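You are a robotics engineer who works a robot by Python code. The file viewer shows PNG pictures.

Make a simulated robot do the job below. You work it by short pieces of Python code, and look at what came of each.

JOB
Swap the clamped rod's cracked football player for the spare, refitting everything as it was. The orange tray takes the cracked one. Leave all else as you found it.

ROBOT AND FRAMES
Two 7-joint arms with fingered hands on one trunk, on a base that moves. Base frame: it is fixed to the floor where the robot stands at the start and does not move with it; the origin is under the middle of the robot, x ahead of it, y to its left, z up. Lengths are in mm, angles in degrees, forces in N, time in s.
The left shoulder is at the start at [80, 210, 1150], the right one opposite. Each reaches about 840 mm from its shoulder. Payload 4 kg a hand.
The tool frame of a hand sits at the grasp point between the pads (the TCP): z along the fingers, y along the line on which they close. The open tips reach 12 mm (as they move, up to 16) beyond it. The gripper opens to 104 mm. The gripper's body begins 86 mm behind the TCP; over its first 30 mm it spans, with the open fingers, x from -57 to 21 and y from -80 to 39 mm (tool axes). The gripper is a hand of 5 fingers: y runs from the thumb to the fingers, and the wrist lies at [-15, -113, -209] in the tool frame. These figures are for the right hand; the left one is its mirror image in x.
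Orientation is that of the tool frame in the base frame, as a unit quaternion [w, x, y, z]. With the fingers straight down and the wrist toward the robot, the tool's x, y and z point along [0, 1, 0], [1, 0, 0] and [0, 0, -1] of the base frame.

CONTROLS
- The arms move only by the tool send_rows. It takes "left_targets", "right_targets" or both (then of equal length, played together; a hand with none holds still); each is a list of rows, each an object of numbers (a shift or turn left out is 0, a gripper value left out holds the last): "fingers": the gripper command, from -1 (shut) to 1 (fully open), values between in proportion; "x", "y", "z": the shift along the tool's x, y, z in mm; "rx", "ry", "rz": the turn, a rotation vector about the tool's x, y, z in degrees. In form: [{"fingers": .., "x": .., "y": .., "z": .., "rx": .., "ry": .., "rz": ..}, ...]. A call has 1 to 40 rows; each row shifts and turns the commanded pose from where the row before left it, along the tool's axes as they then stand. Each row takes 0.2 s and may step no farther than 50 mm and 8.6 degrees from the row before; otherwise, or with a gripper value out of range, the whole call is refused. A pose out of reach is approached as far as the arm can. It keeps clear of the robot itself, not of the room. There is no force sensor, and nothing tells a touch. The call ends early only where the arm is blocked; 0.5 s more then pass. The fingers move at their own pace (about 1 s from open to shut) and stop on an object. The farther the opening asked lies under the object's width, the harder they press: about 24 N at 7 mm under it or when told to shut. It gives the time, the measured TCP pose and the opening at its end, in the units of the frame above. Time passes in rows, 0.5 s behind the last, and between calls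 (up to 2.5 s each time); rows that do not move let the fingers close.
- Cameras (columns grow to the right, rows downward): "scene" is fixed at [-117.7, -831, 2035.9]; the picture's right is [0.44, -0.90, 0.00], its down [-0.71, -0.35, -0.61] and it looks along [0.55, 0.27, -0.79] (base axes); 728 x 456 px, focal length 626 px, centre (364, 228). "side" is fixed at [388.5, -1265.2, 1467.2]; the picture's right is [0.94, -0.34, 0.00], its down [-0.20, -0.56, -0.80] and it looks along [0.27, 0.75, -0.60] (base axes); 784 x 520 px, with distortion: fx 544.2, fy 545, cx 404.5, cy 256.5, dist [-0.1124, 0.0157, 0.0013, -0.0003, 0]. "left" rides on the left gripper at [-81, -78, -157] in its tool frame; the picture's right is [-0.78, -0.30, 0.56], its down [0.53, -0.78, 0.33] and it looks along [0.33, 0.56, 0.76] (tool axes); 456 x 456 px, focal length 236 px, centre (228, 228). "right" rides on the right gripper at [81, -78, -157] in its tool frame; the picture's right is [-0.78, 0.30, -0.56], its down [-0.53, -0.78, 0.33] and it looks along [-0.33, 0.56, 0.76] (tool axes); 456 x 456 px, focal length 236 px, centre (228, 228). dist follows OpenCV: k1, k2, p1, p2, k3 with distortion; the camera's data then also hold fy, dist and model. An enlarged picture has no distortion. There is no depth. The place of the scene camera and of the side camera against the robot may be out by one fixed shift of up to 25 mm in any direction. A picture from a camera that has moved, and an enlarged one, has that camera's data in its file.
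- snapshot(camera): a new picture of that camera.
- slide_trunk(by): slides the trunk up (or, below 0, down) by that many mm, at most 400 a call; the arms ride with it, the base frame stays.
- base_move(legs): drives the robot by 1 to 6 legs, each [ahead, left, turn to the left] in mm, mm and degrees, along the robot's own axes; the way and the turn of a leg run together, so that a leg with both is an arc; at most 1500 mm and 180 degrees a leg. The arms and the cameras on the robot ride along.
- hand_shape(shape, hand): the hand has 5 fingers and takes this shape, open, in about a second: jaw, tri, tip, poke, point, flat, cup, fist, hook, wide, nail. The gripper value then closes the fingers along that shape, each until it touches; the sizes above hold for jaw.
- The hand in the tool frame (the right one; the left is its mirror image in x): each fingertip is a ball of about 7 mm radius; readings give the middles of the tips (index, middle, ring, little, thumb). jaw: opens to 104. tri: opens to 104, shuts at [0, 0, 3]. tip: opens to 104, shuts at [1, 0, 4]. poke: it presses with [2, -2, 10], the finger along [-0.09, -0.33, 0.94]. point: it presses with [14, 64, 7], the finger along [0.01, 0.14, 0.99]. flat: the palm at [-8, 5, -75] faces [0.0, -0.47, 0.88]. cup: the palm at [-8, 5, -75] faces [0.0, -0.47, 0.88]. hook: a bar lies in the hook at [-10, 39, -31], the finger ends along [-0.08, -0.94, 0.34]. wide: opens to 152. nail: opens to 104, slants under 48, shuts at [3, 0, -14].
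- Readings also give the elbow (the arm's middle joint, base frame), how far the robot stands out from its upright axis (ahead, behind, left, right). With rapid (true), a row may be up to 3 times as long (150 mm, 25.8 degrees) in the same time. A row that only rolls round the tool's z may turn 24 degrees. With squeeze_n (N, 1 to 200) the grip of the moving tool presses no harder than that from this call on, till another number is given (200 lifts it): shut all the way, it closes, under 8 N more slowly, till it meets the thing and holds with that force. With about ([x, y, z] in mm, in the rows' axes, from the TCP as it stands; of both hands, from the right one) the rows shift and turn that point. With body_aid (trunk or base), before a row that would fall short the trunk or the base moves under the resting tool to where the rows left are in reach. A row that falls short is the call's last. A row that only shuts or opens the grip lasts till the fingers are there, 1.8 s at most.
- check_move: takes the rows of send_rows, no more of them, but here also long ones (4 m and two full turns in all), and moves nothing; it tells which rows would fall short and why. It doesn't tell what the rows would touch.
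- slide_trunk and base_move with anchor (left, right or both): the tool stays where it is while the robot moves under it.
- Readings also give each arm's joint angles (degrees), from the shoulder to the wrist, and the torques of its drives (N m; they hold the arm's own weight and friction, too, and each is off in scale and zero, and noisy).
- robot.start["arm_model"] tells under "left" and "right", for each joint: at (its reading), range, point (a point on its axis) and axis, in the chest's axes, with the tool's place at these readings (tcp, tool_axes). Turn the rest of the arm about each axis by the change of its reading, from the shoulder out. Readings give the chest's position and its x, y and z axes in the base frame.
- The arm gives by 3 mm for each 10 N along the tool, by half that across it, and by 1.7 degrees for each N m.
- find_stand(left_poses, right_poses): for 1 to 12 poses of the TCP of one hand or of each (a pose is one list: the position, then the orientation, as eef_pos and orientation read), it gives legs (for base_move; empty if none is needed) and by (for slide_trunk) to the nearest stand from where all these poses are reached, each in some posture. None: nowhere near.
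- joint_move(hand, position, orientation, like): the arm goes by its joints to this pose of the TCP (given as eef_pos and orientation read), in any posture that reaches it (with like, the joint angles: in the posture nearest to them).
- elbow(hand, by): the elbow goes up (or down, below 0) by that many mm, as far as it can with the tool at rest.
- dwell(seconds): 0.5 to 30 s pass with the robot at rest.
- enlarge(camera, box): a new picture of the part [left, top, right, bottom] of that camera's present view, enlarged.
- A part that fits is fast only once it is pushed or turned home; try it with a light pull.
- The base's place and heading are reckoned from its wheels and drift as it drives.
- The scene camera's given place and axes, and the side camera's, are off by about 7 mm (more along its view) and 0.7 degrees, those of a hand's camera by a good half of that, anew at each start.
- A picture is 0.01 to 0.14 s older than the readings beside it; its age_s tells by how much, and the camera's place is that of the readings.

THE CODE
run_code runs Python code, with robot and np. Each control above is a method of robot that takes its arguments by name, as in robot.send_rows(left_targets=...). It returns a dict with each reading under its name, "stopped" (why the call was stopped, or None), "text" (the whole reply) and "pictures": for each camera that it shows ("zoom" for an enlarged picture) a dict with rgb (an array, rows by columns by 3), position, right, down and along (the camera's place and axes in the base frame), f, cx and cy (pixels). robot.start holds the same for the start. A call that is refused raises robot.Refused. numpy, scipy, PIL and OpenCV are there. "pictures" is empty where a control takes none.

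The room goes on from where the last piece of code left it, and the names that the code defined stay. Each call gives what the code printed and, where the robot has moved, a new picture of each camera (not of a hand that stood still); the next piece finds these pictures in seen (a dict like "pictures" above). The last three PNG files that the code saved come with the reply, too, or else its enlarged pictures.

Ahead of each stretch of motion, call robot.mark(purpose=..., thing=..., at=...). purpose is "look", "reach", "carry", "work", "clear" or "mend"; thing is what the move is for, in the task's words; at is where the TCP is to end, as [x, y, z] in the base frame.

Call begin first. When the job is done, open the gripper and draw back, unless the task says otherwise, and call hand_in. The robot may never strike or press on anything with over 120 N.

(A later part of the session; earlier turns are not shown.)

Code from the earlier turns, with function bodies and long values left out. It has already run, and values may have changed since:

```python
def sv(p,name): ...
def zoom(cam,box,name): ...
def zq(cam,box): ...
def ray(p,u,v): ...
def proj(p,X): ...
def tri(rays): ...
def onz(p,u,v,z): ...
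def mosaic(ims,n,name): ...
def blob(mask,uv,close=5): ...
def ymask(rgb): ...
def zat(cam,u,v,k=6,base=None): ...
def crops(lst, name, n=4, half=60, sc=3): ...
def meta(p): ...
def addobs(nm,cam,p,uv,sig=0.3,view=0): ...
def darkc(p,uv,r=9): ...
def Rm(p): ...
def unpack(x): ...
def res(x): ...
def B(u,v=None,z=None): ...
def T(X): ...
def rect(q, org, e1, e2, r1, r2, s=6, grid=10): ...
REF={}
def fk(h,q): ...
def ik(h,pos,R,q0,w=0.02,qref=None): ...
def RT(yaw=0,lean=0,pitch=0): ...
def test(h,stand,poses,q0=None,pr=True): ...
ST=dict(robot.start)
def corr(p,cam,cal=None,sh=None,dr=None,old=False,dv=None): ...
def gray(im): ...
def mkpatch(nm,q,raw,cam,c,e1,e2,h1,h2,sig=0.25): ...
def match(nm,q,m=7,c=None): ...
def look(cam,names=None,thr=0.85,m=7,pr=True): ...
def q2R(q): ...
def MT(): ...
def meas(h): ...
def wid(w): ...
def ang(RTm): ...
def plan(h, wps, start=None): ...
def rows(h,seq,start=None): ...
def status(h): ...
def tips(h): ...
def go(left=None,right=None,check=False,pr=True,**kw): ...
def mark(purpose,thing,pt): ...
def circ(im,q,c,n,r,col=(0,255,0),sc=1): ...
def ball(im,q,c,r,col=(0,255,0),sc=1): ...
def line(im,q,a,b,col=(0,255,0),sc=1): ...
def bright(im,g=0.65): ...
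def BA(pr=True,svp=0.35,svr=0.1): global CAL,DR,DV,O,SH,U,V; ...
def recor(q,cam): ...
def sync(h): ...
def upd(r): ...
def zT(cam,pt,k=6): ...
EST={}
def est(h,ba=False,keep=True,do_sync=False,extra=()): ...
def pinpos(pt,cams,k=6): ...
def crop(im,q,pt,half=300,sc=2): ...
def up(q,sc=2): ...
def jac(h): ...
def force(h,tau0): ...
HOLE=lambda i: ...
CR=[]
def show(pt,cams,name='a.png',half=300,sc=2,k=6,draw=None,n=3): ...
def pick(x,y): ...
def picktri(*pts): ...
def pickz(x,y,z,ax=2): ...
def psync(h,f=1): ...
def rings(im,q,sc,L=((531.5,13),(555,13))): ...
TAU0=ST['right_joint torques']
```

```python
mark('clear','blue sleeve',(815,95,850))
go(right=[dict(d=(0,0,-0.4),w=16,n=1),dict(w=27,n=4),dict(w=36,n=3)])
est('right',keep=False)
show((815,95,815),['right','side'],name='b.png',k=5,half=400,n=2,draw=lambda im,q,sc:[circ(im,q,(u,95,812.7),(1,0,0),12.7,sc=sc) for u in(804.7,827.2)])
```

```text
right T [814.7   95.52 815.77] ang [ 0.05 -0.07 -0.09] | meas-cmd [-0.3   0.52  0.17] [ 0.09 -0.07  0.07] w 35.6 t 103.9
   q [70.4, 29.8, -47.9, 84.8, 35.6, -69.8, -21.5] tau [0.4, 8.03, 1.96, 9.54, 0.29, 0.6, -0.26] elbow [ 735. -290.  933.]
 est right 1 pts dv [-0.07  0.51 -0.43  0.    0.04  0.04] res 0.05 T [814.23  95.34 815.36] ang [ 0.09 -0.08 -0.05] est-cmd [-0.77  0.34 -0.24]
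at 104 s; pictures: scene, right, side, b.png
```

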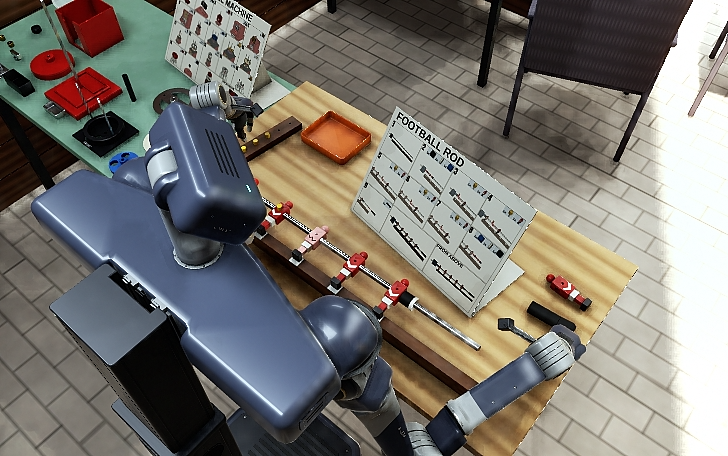

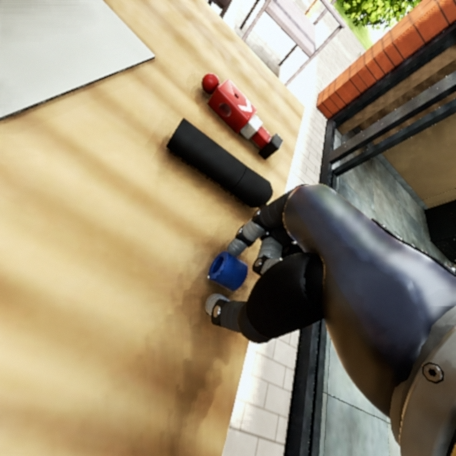

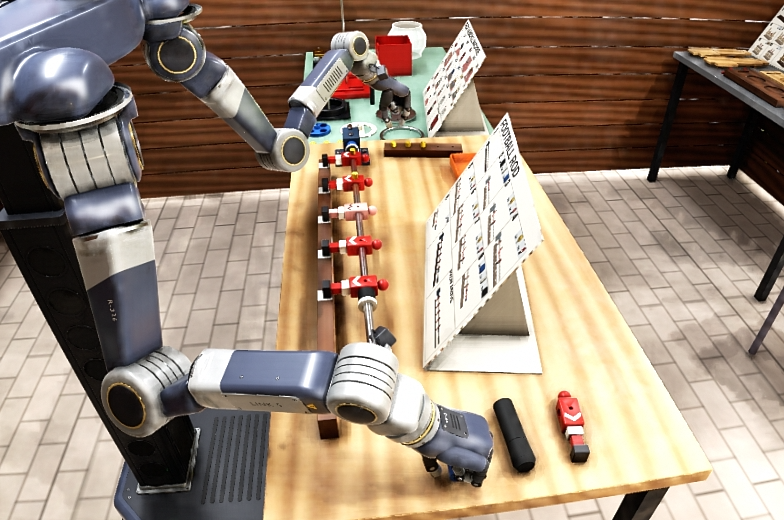

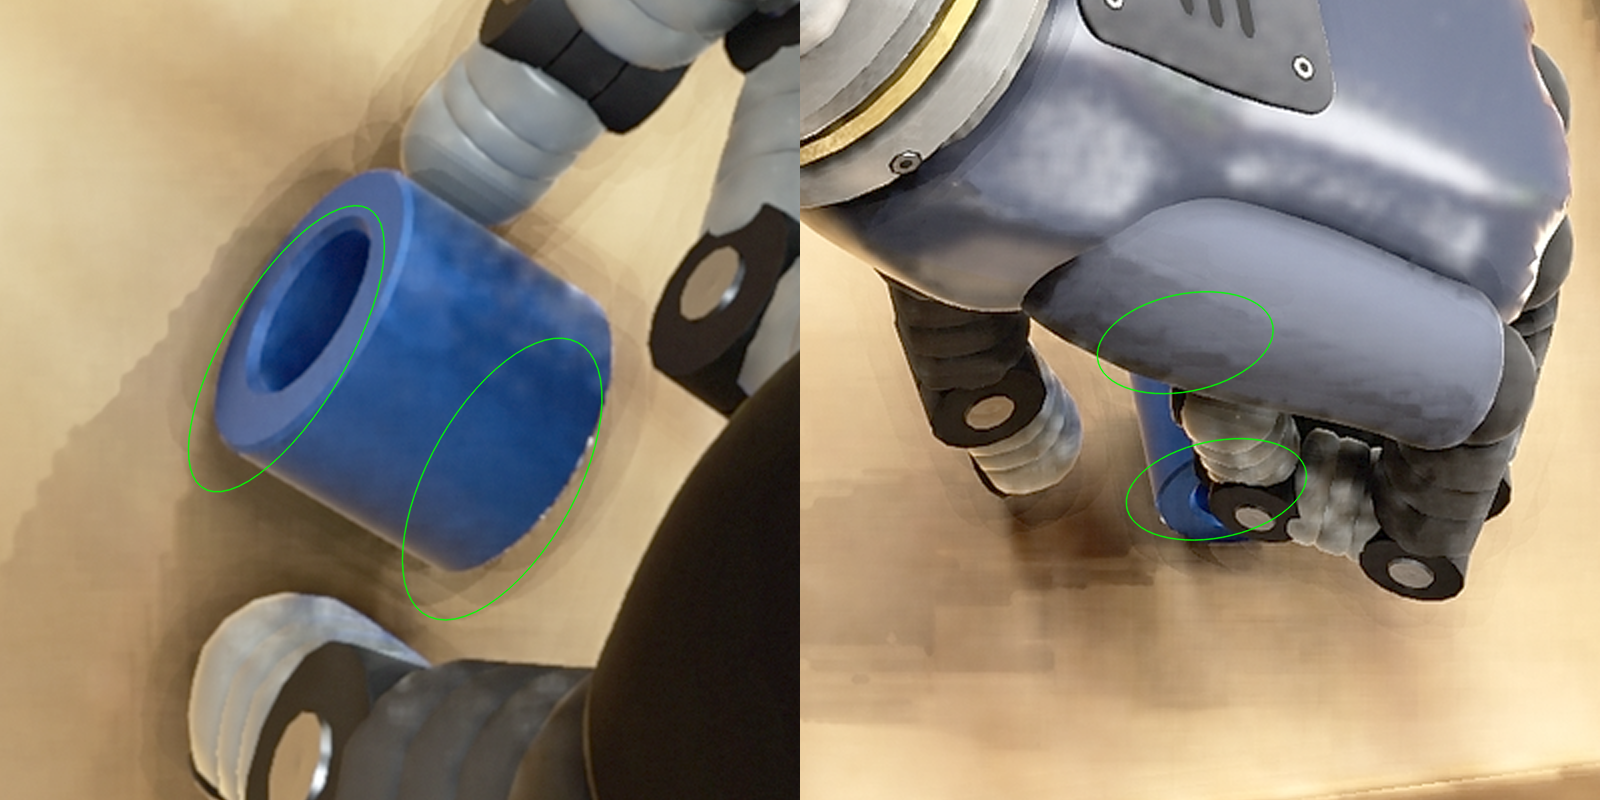

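```python
go(right=[dict(d=(0,0.8,8),n=1),dict(d=(0,0,32),v=16)])
show((815,99,815),['right','side'],name='b.png',k=5,half=400,n=2,draw=lambda im,q,sc:[circ(im,q,(u,99,812.7),(1,0,0),12.7,sc=sc) for u in(804.7,827.2)])
```

```text
right T [814.59  96.42 856.37] ang [ 0.05 -0.07 -0.09] | meas-cmd [-0.41  0.62  0.77] [ 0.09 -0.07  0.07] w 36.0 t 104.9
   q [70.3, 33.8, -47.8, 88.7, 37.3, -75.2, -17.5] tau [-0.41, 8.85, 2.16, 8.05, 0.33, 0.56, -0.25] elbow [ 755. -282.  942.]
at 105 s; pictures: scene, right, side, b.png
```

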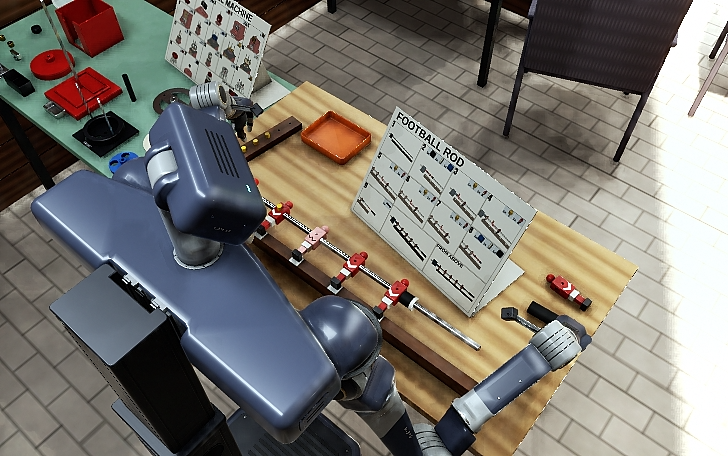

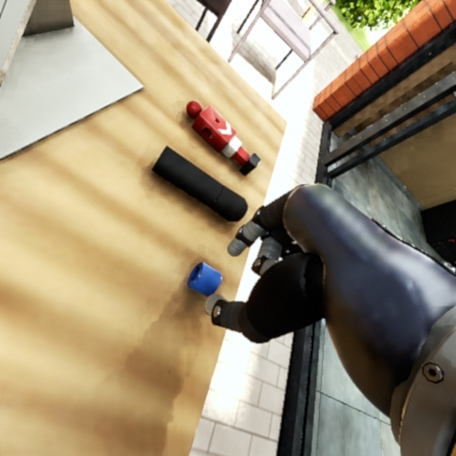

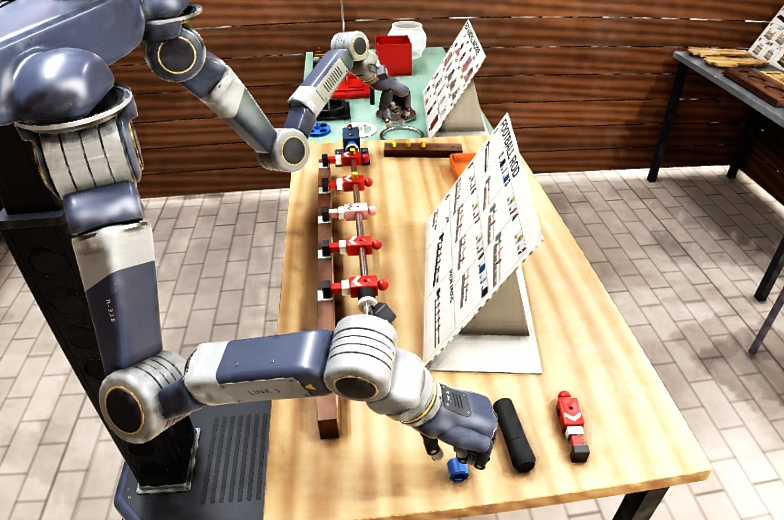

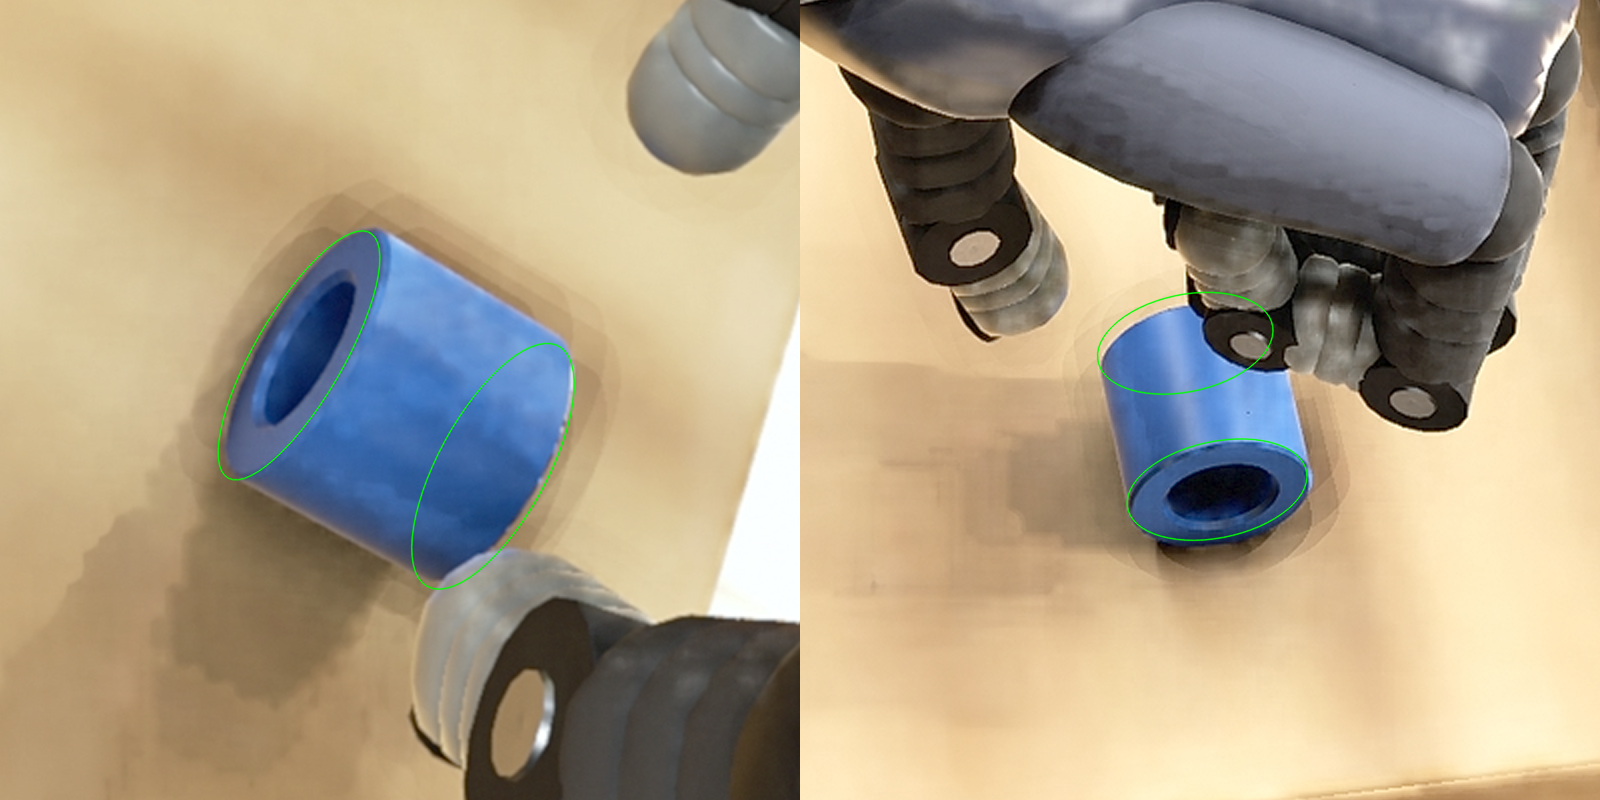

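```python
mark('reach','white washer',(527,0,862))
go(right=[dict(p=(760,50,895),w=46,v=40,e='i'),dict(p=(690,5,905),v=45),dict(p=(555,0,900),v=45),dict(p=(528,0.3,885),v=16),dict(p=(528,0.3,862),w=42,v=8,e='o')])
est('right'); print(ST['right_fingertips'])
def dtips(h,q,im,sc):
    p,R=EST[h]
    for t in np.array(ST[h+'_fingertips'])[[0,4]]: ball(im,q,T(p+R@t),7,(255,0,255),sc)
show((527,0,860),['right','side'],name='b.png',k=5,half=400,n=2,draw=lambda im,q,sc:([circ(im,q,(u,0,858.6),(1,0,0),15.5,sc=sc) for u in(522.8,530.8)],dtips('right',q,im,sc)))
```

```text
right T [528.09   0.12 862.47] ang [ 0.05 -0.09  0.07] | meas-cmd [ 0.09 -0.18  0.47] [-0.07 -0.09  0.07] w 43.5 t 108.3
   q [59.9, -8.5, -71.2, 123.6, -13.0, -83.5, 5.2] tau [-0.27, -1.68, 0.09, 8.93, -0.11, 0.67, -0.28] elbow [ 565. -362.  902.]
 est right 9 pts dv [ 0.73  0.28 -1.    0.02  0.07  0.05] res 0.03 T [527.68   0.76 861.5 ] ang [ 0.1  -0.09  0.14] est-cmd [-0.32  0.46 -0.5 ]
[[-0.1, 28.3, 4.1], [-9.3, -4.1, -46.6], [-24.5, -7.3, -55.6], [-36.0, -8.1, -61.4], [1.0, -29.6, 3.0]]
at 108 s; pictures: scene, right, side, b.png
```

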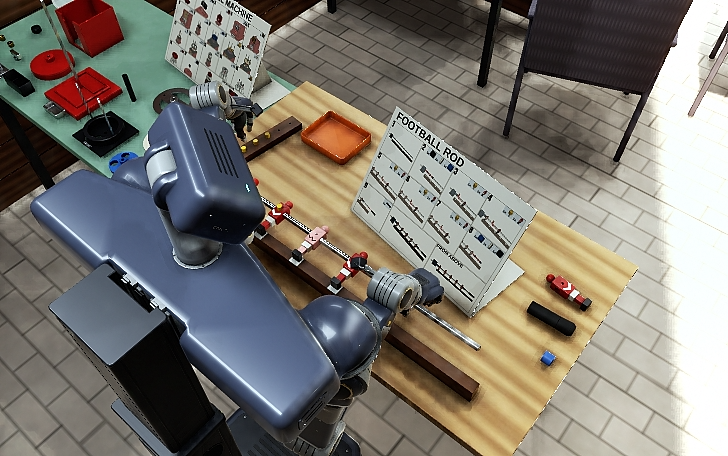

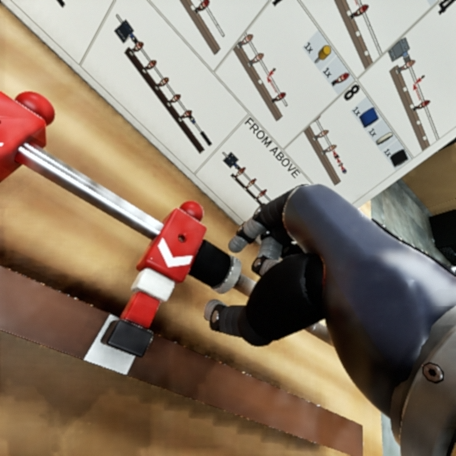

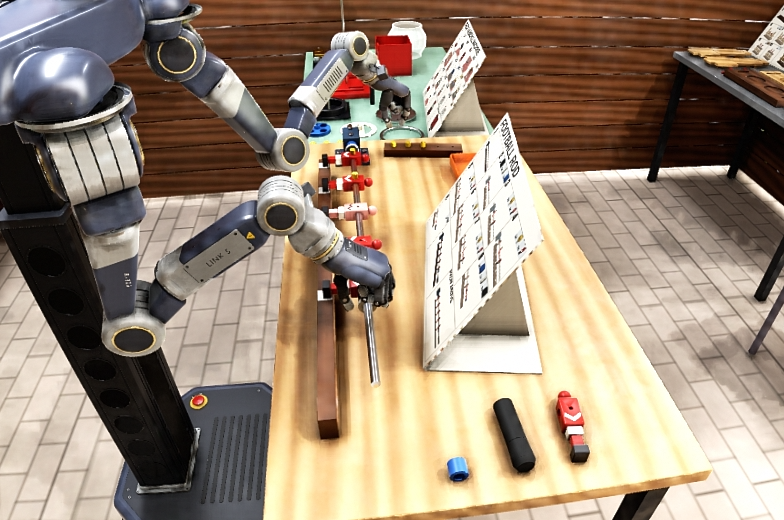

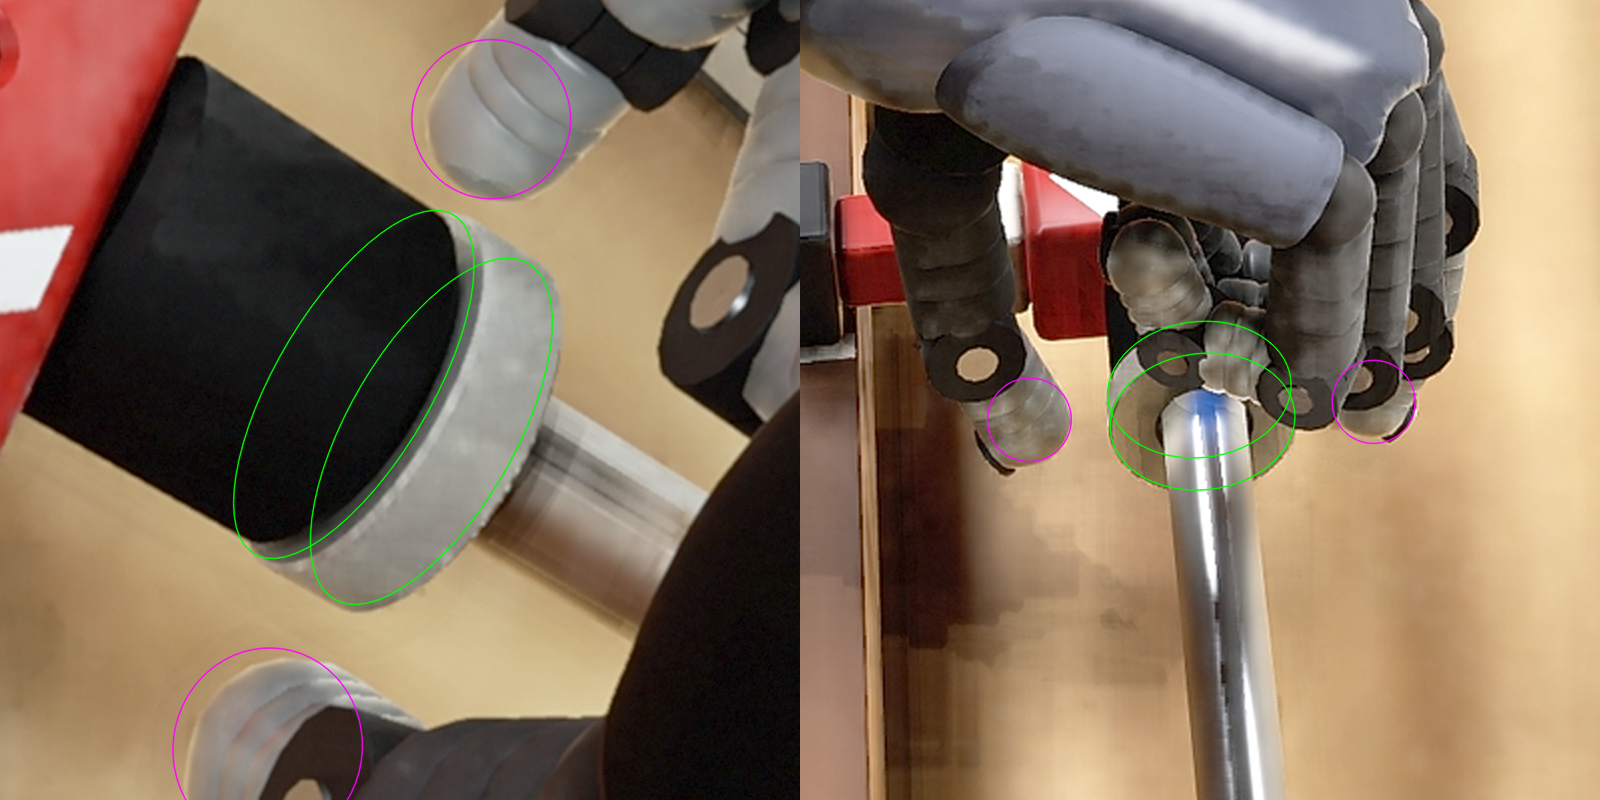

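```python
psync('right',0.5)
go(right=[dict(p=(527.4,0.4,861.8),w=34,n=1),dict(w=0,n=1),dict(n=2)],squeeze_n=9)
mark('work','white washer',(722,0,862.4))
go(right=[dict(d=(15,0,0.5),v=5)])
est('right',keep=False); print(ST['right_fingertips'])
show((540,0,860),['right','side'],name='b.png',k=5,half=400,n=2,draw=lambda im,q,sc:([circ(im,q,(u,0,859),(1,0,0),15.5,sc=sc) for u in(538.2,546.2)]))
```

```text
right T [528.52   0.01 862.47] ang [ 0.05 -0.07 -0.09] | meas-cmd [ 1.12 -0.39  0.67] [ 0.09 -0.07  0.07] w 27.1 t 111.2
   q [59.8, -8.8, -70.8, 123.7, -13.1, -83.4, 4.9] tau [-0.12, -1.9, -0.11, 9.0, -0.12, 0.49, -0.32] elbow [ 567. -366.  903.]
right T [543.07   0.59 863.97] ang [ 0.05 -0.07 -0.09] | meas-cmd [0.67 0.19 1.67] [ 0.09 -0.07  0.07] w 27.2 t 112.5
   q [60.4, -9.4, -67.4, 124.2, -10.9, -83.1, 1.2] tau [0.55, -0.73, 0.12, 9.46, 0.07, 0.46, -0.31] elbow [ 563. -364.  901.]
 est right 9 pts dv [ 0.35 -0.57 -0.98  0.02  0.08  0.  ] res 0.05 T [543.54   1.03 863.02] ang [ 0.05 -0.07 -0.  ] est-cmd [1.14 0.63 0.72]
[[0.0, 20.2, 3.8], [-9.5, -2.1, -58.8], [-24.9, -5.5, -66.8], [-37.0, -4.7, -69.8], [0.7, -20.8, 2.5]]
at 112 s; pictures: scene, right, side, b.png
```

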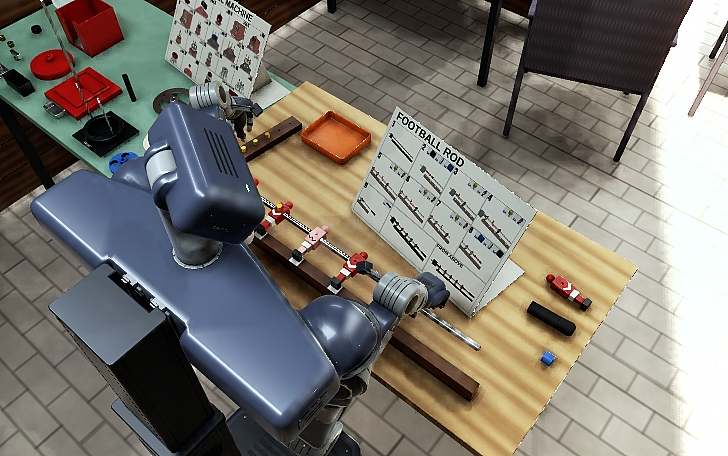

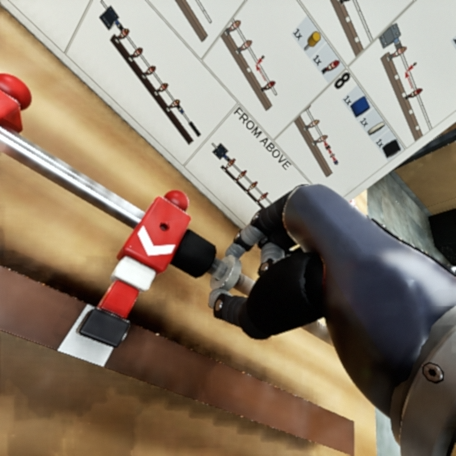

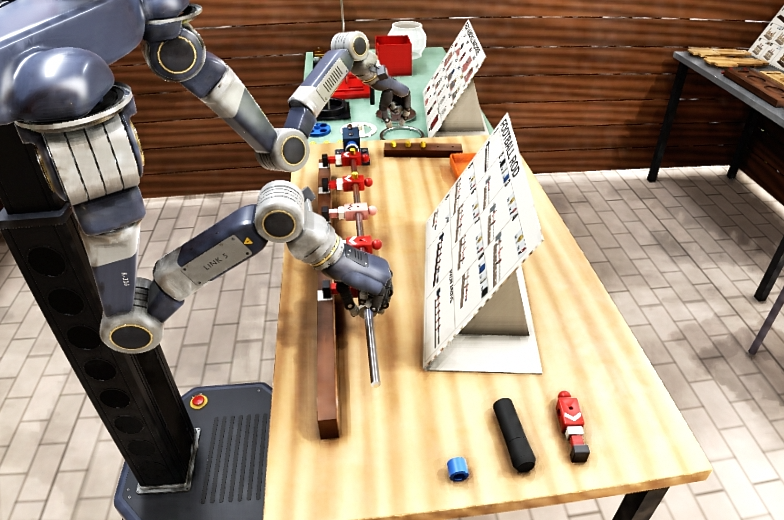

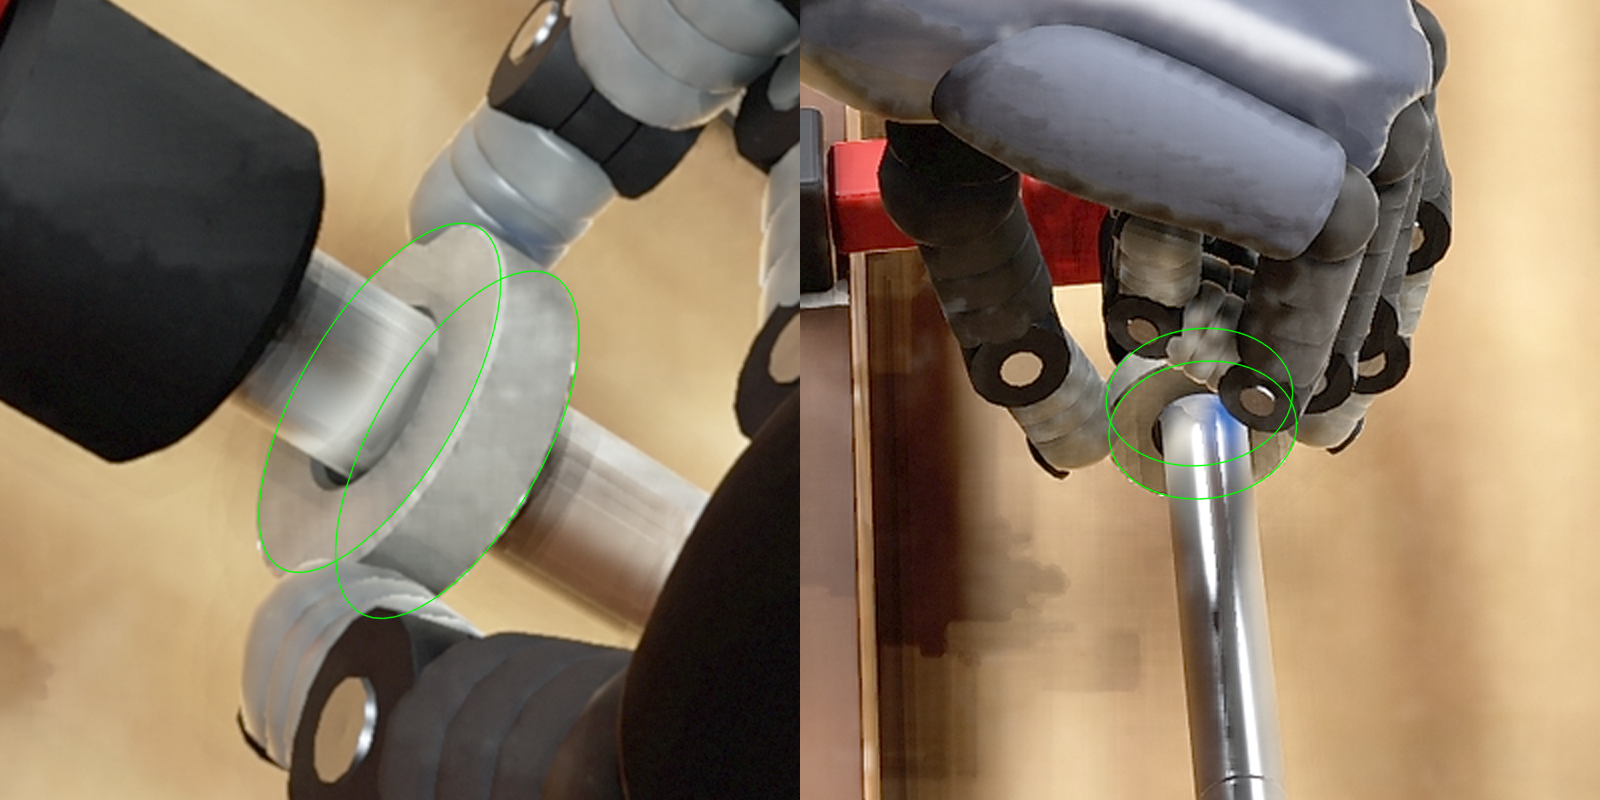

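```python
psync('right',0.5)
go(right=[dict(p=(690,0.7,863),v=20,e='i'),dict(p=(724,0.7,863),v=14)],pr=False)
mark('carry','white washer',(768,95,819.3))
go(right=[dict(p=(755,60,862),v=30),dict(p=(768,95,842),v=22),dict(p=(768,95,825),v=9),dict(p=(768,95,819.6),v=2.5)])
est('right',keep=False)
show((767,95,815),['right','side'],name='b.png',k=5,half=400,n=2,draw=lambda im,q,sc:[circ(im,q,(u,95,815.5),(1,0,0),15.5,sc=sc) for u in(762.7,770.7)])
```

```text
right T [767.8   95.5  818.77] ang [ 0.05 -0.07 -0.09] | meas-cmd [-0.2   0.5  -0.83] [ 0.09 -0.07  0.07] w 27.0 t 118.2
   q [65.3, 23.7, -45.1, 91.5, 28.4, -72.3, -17.4] tau [0.22, 6.48, 1.7, 9.31, 0.23, 0.68, -0.3] elbow [ 704. -289.  918.]
 est right 1 pts dv [ 0.27  0.13  0.31 -0.01 -0.03  0.02] res 0.03 T [767.63  95.75 819.06] ang [ 0.06 -0.07 -0.12] est-cmd [-0.37  0.75 -0.54]
at 118 s; pictures: scene, right, side, b.png
```

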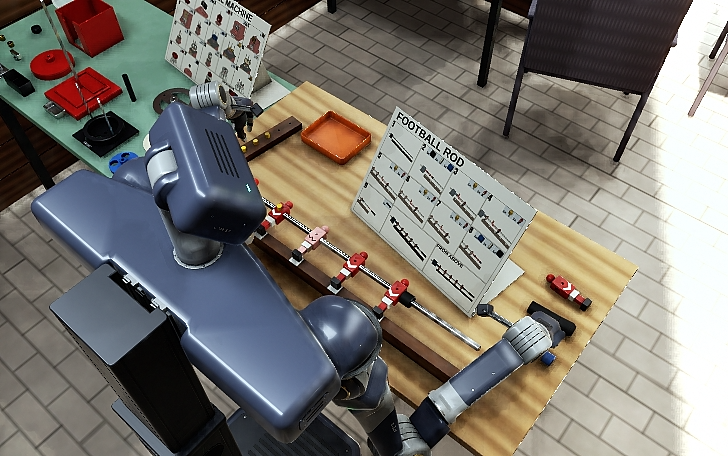

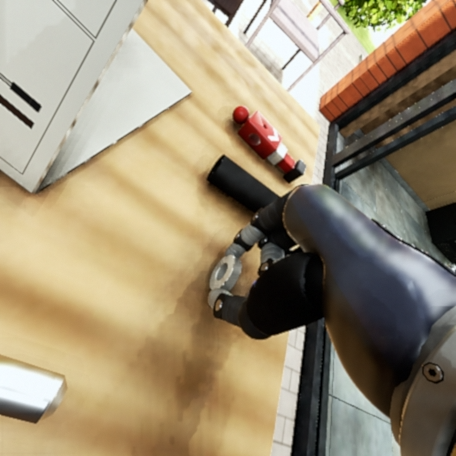

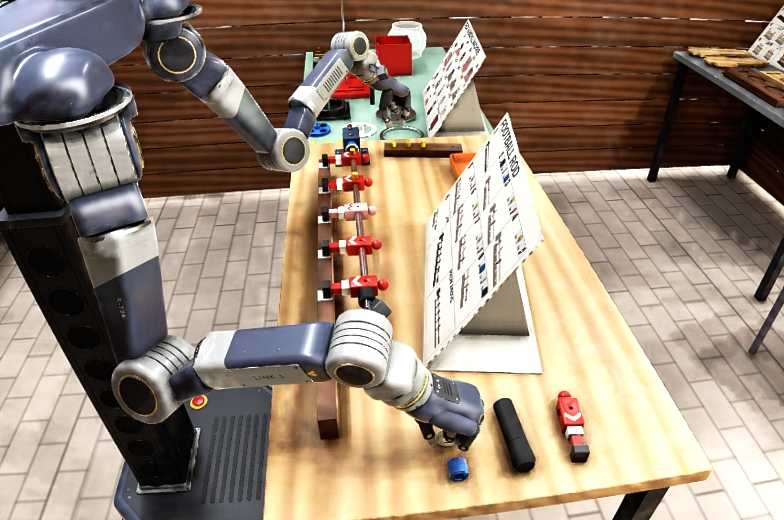

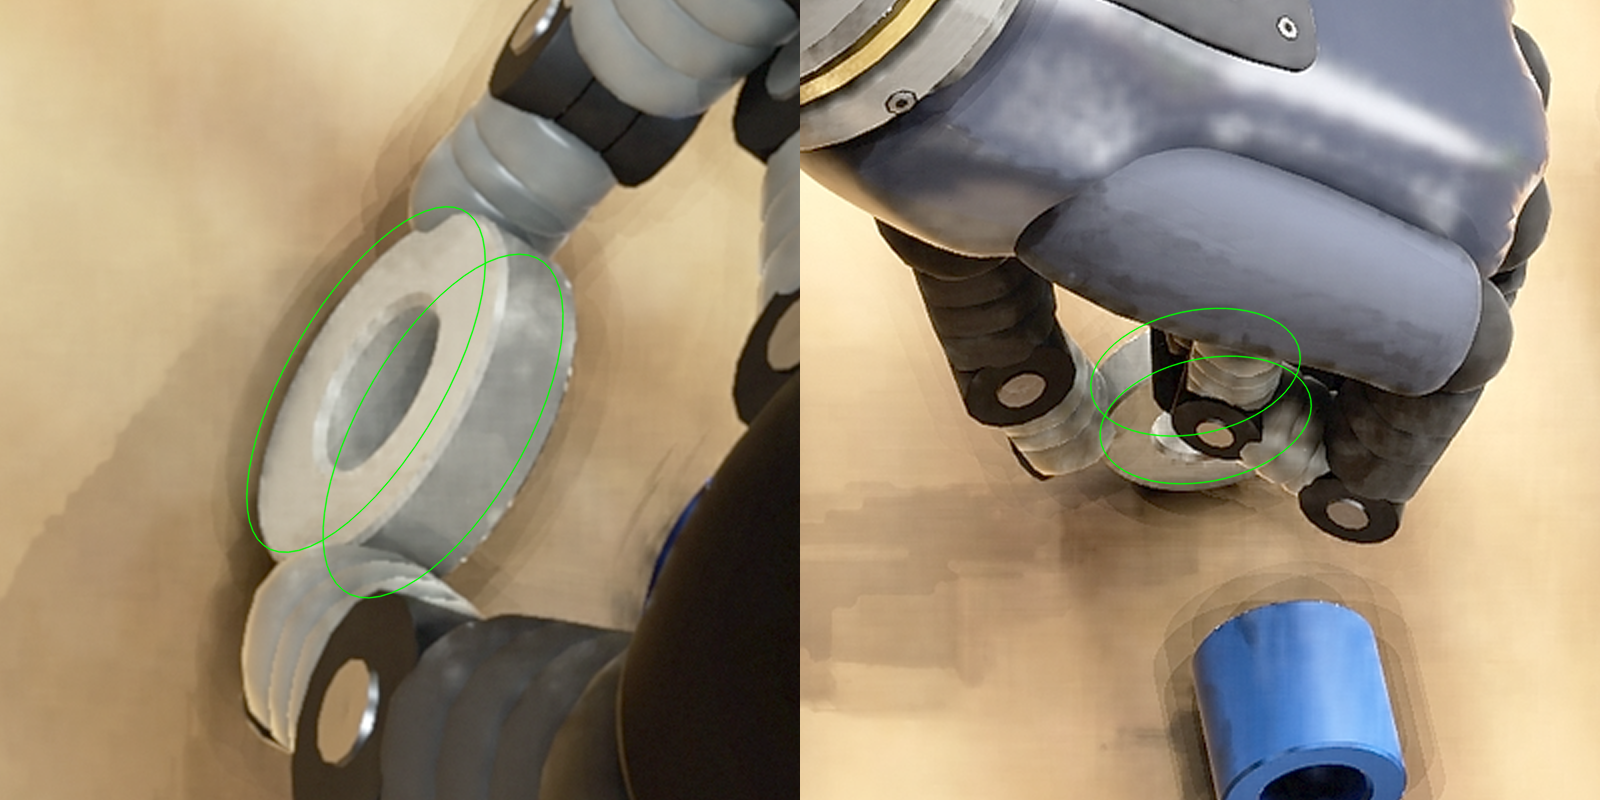

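```python
mark('clear','white washer',(768,95,860))
go(right=[dict(w=23,n=1),dict(w=33,n=4),dict(w=44,n=3)])
est('right',keep=False)
show((767,95,815),['right','side'],name='b.png',k=5,half=400,n=2,draw=lambda im,q,sc:[circ(im,q,(u,95,815.5),(1,0,0),15.5,sc=sc) for u in(763.7,771.7)])
```

```text
right T [767.83  95.4  818.87] ang [ 0.05 -0.07 -0.09] | meas-cmd [-0.17  0.4  -0.73] [ 0.09 -0.07  0.07] w 43.6 t 120.6
   q [65.3, 23.7, -45.1, 91.5, 28.4, -72.3, -17.4] tau [0.36, 7.03, 1.6, 9.36, 0.25, 0.59, -0.3] elbow [ 704. -289.  918.]
 est right 1 pts dv [ 0.26  0.1   0.33 -0.01 -0.03  0.02] res 0.03 T [767.68  95.65 819.18] ang [ 0.06 -0.07 -0.12] est-cmd [-0.32  0.65 -0.42]
at 121 s; pictures: scene, right, side, b.png
```

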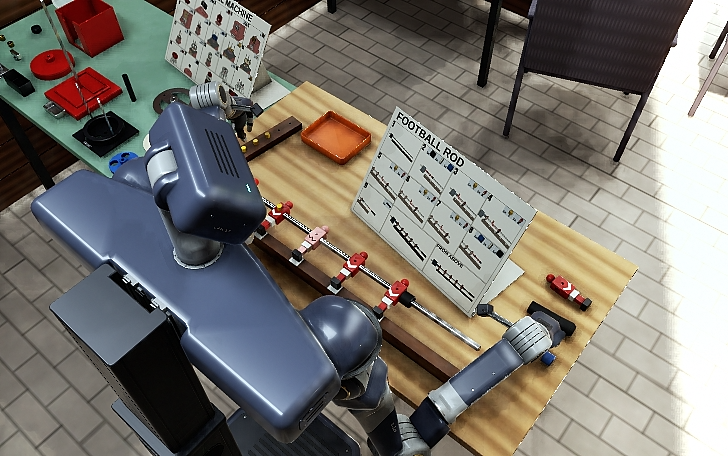

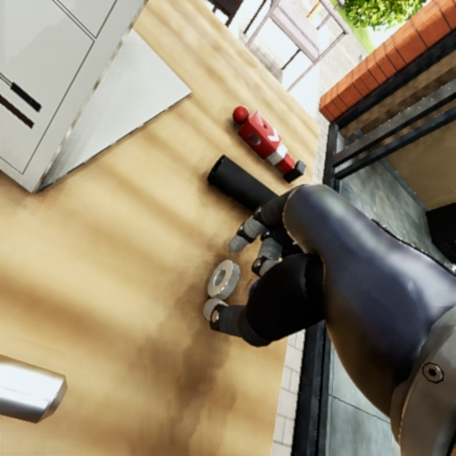

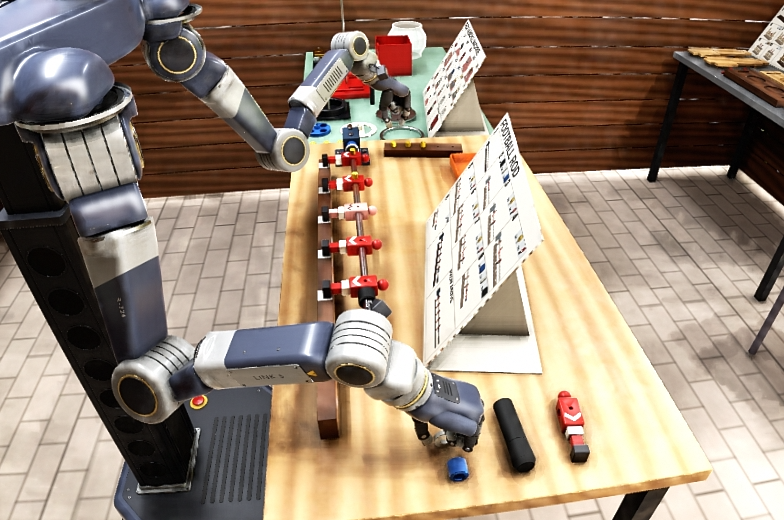

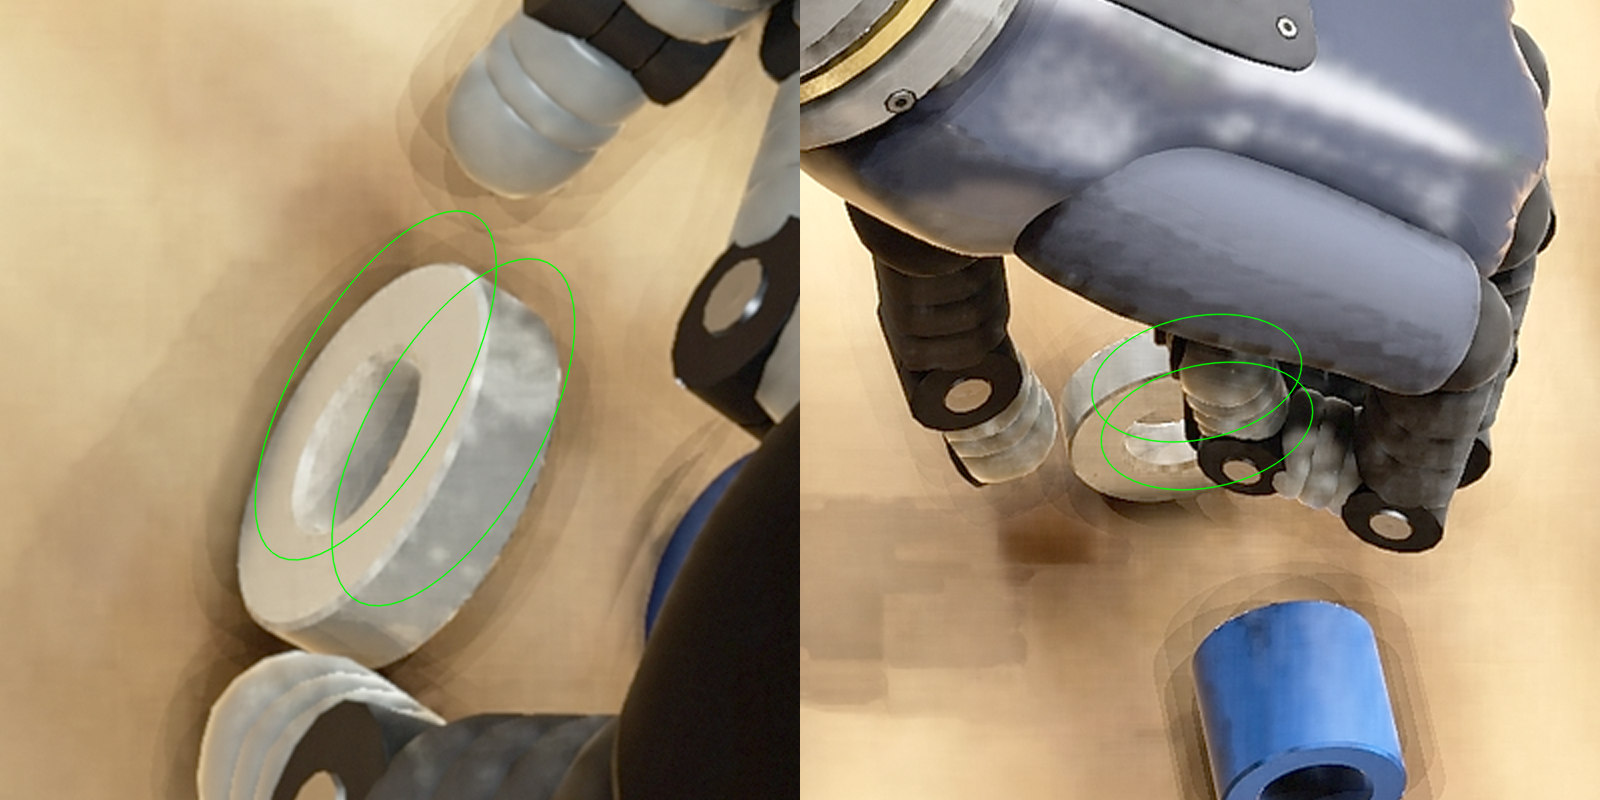

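```python
go(right=[dict(d=(0,-2,8),w=47,n=1),dict(d=(0,0,36),v=18)])
show((767,91,815),['right','side'],name='b.png',k=5,half=400,n=2,draw=lambda im,q,sc:[circ(im,q,(u,90.5,815.5),(1,0,0),15.5,sc=sc) for u in(763.7,771.7)])
```

```text
right T [766.82  92.2  862.27] ang [ 0.05 -0.07 -0.09] | meas-cmd [-1.18 -0.8  -1.33] [ 0.09 -0.07  0.07] w 47.2 t 121.5
   q [65.3, 28.1, -45.2, 96.4, 30.3, -79.0, -13.1] tau [0.17, 7.22, 1.77, 8.39, 0.29, 0.6, -0.27] elbow [ 725. -283.  925.]
at 122 s; pictures: scene, right, side, b.png
```

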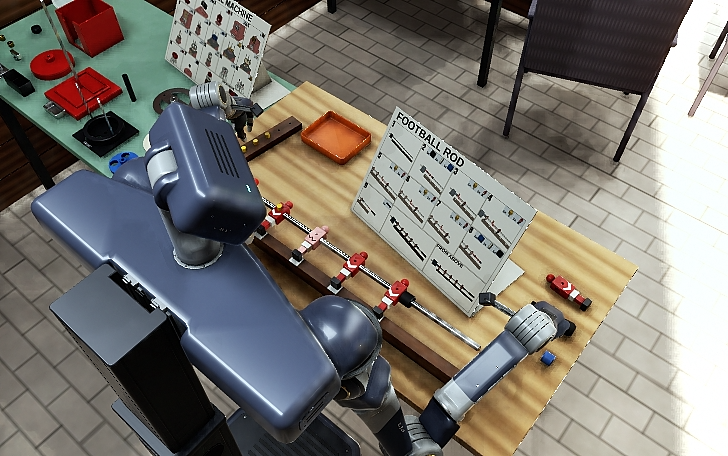

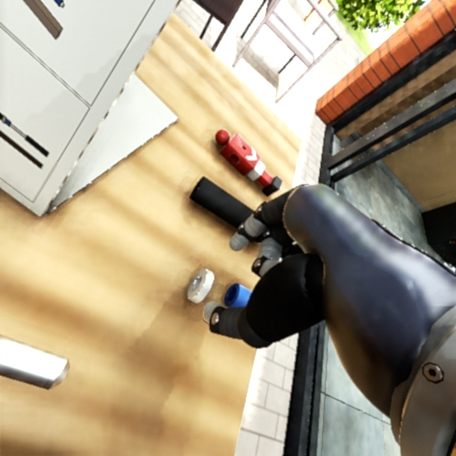

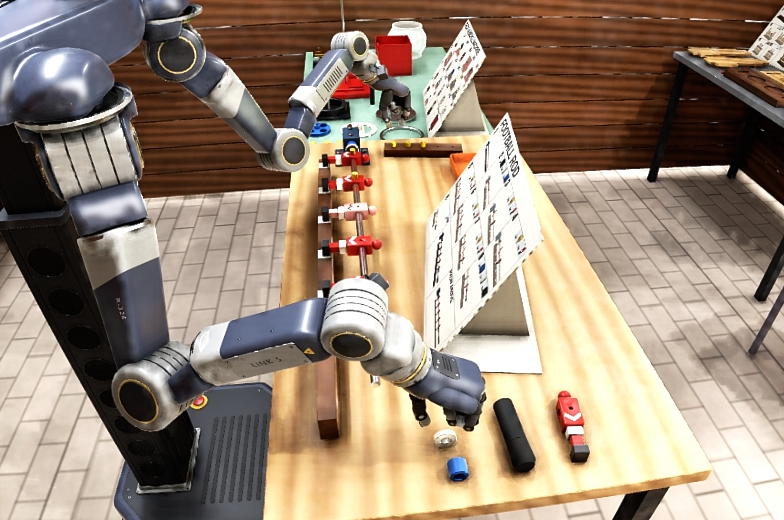

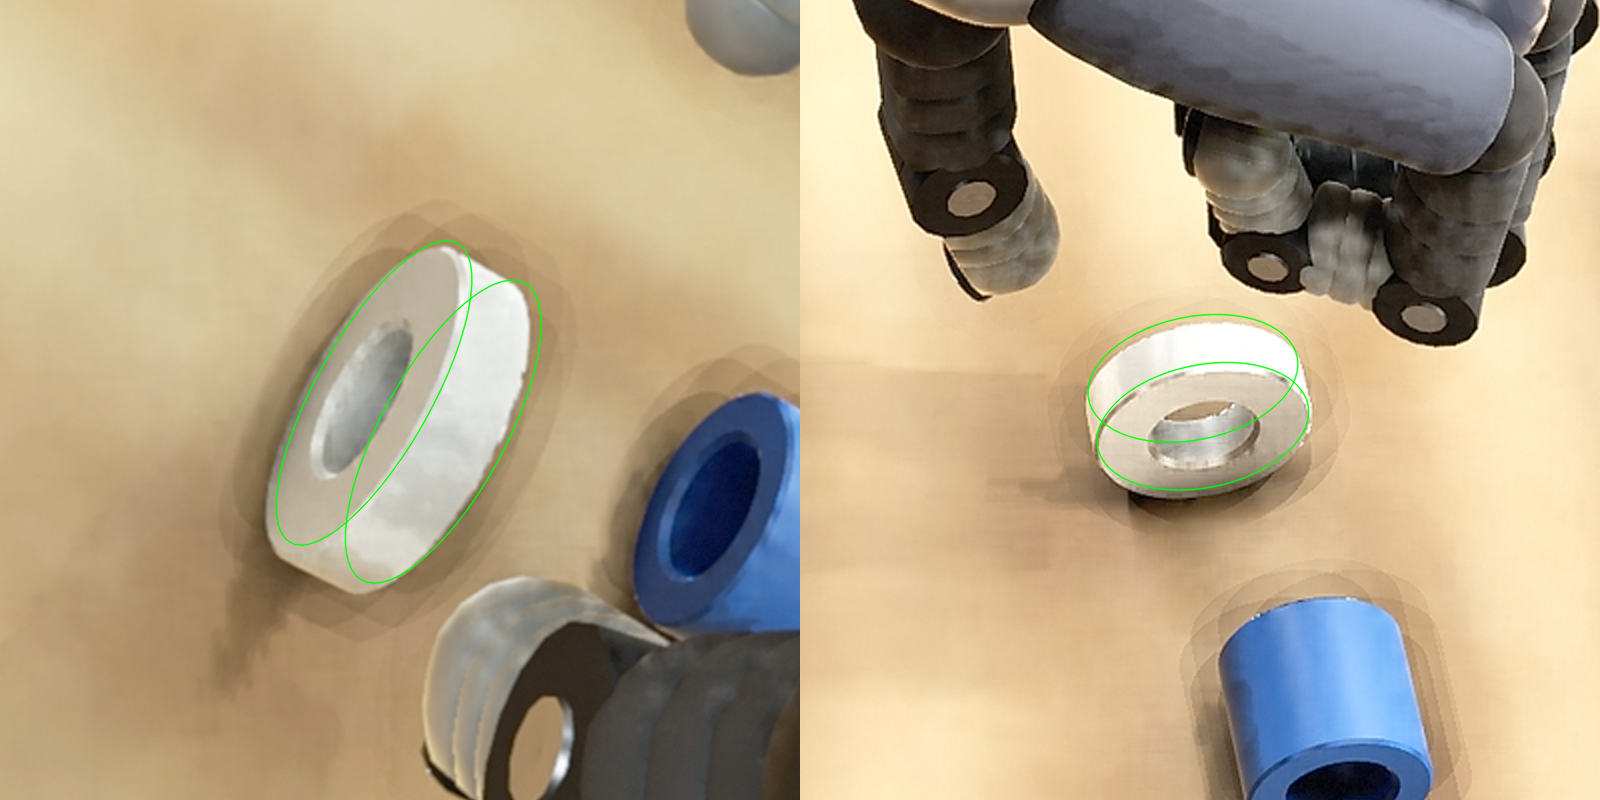

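```python
mark('reach','black bumper',(509,0,862))
go(right=[dict(p=(740,55,895),v=40,e='i'),dict(p=(680,5,905),v=45),dict(p=(535,0,900),v=48),dict(p=(510,0.3,885),v=16),dict(p=(510,0.3,862),w=40,v=8,e='o')])
est('right'); psync('right',0.6)
go(right=[dict(p=(509,0.4,861.8),w=33,n=1),dict(w=0,n=1),dict(n=3)],squeeze_n=12)
TAU0=ST['right_joint torques']
mark('work','black bumper',(732,0,862.4))
go(right=[dict(d=(15,0,0.5),v=5)])
est('right',keep=False); print(ST['right_fingertips'],force('right',TAU0))
show((520,0,860),['right','side'],name='b.png',k=5,half=400,n=2,draw=lambda im,q,sc:([circ(im,q,(u,0,859),(1,0,0),14.5,sc=sc) for u in(510,537.5)]))
```

```text
right T [509.77  -1.43 861.57] ang [ 0.05 -0.09  0.07] | meas-cmd [-0.23 -1.73 -0.43] [-0.07 -0.09  0.07] w 40.9 t 124.6
   q [49.1, -3.9, -67.8, 122.6, -14.0, -85.1, 13.9] tau [-0.14, -0.55, 0.59, 8.89, -0.26, 0.7, -0.29] elbow [ 592. -356.  902.]
 est right 8 pts dv [-0.1   0.34 -0.41 -0.03  0.05  0.05] res 0.03 T [509.5   -1.6  861.19] ang [ 0.1  -0.13  0.12] est-cmd [-0.5  -1.9  -0.81]
right T [509.88  -1.   861.57] ang [ 0.05 -0.07 -0.09] | meas-cmd [ 0.88 -1.4  -0.23] [ 0.09 -0.07  0.07] w 26.3 t 127.4
   q [49.1, -3.8, -67.8, 122.5, -14.0, -85.0, 14.0] tau [0.35, -0.36, 0.21, 9.19, -0.17, 0.63, -0.25] elbow [ 592. -354.  900.]
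right T [523.83   0.78 862.37] ang [ 0.05 -0.07 -0.09] | meas-cmd [-0.17  0.38  0.07] [ 0.09 -0.07  0.07] w 26.3 t 128.5
   q [50.4, -5.6, -64.4, 123.5, -12.3, -84.2, 9.2] tau [0.28, -0.74, -0.1, 9.07, -0.1, 0.67, -0.31] elbow [ 582. -361.  900.]
 est right 9 pts dv [ 0.01 -0.32  0.07  0.02 -0.   -0.01] res 0.04 T [524.13   0.86 862.43] ang [ 0.03 -0.05 -0.09] est-cmd [0.13 0.46 0.13]
[[0.2, 19.4, 3.2], [-8.5, -2.1, -59.1], [-24.1, -5.8, -65.5], [-37.1, -6.3, -70.4], [0.2, -18.8, 1.9]] [-0.23 -0.07 -0.32]
at 129 s; pictures: scene, right, side, b.png
```

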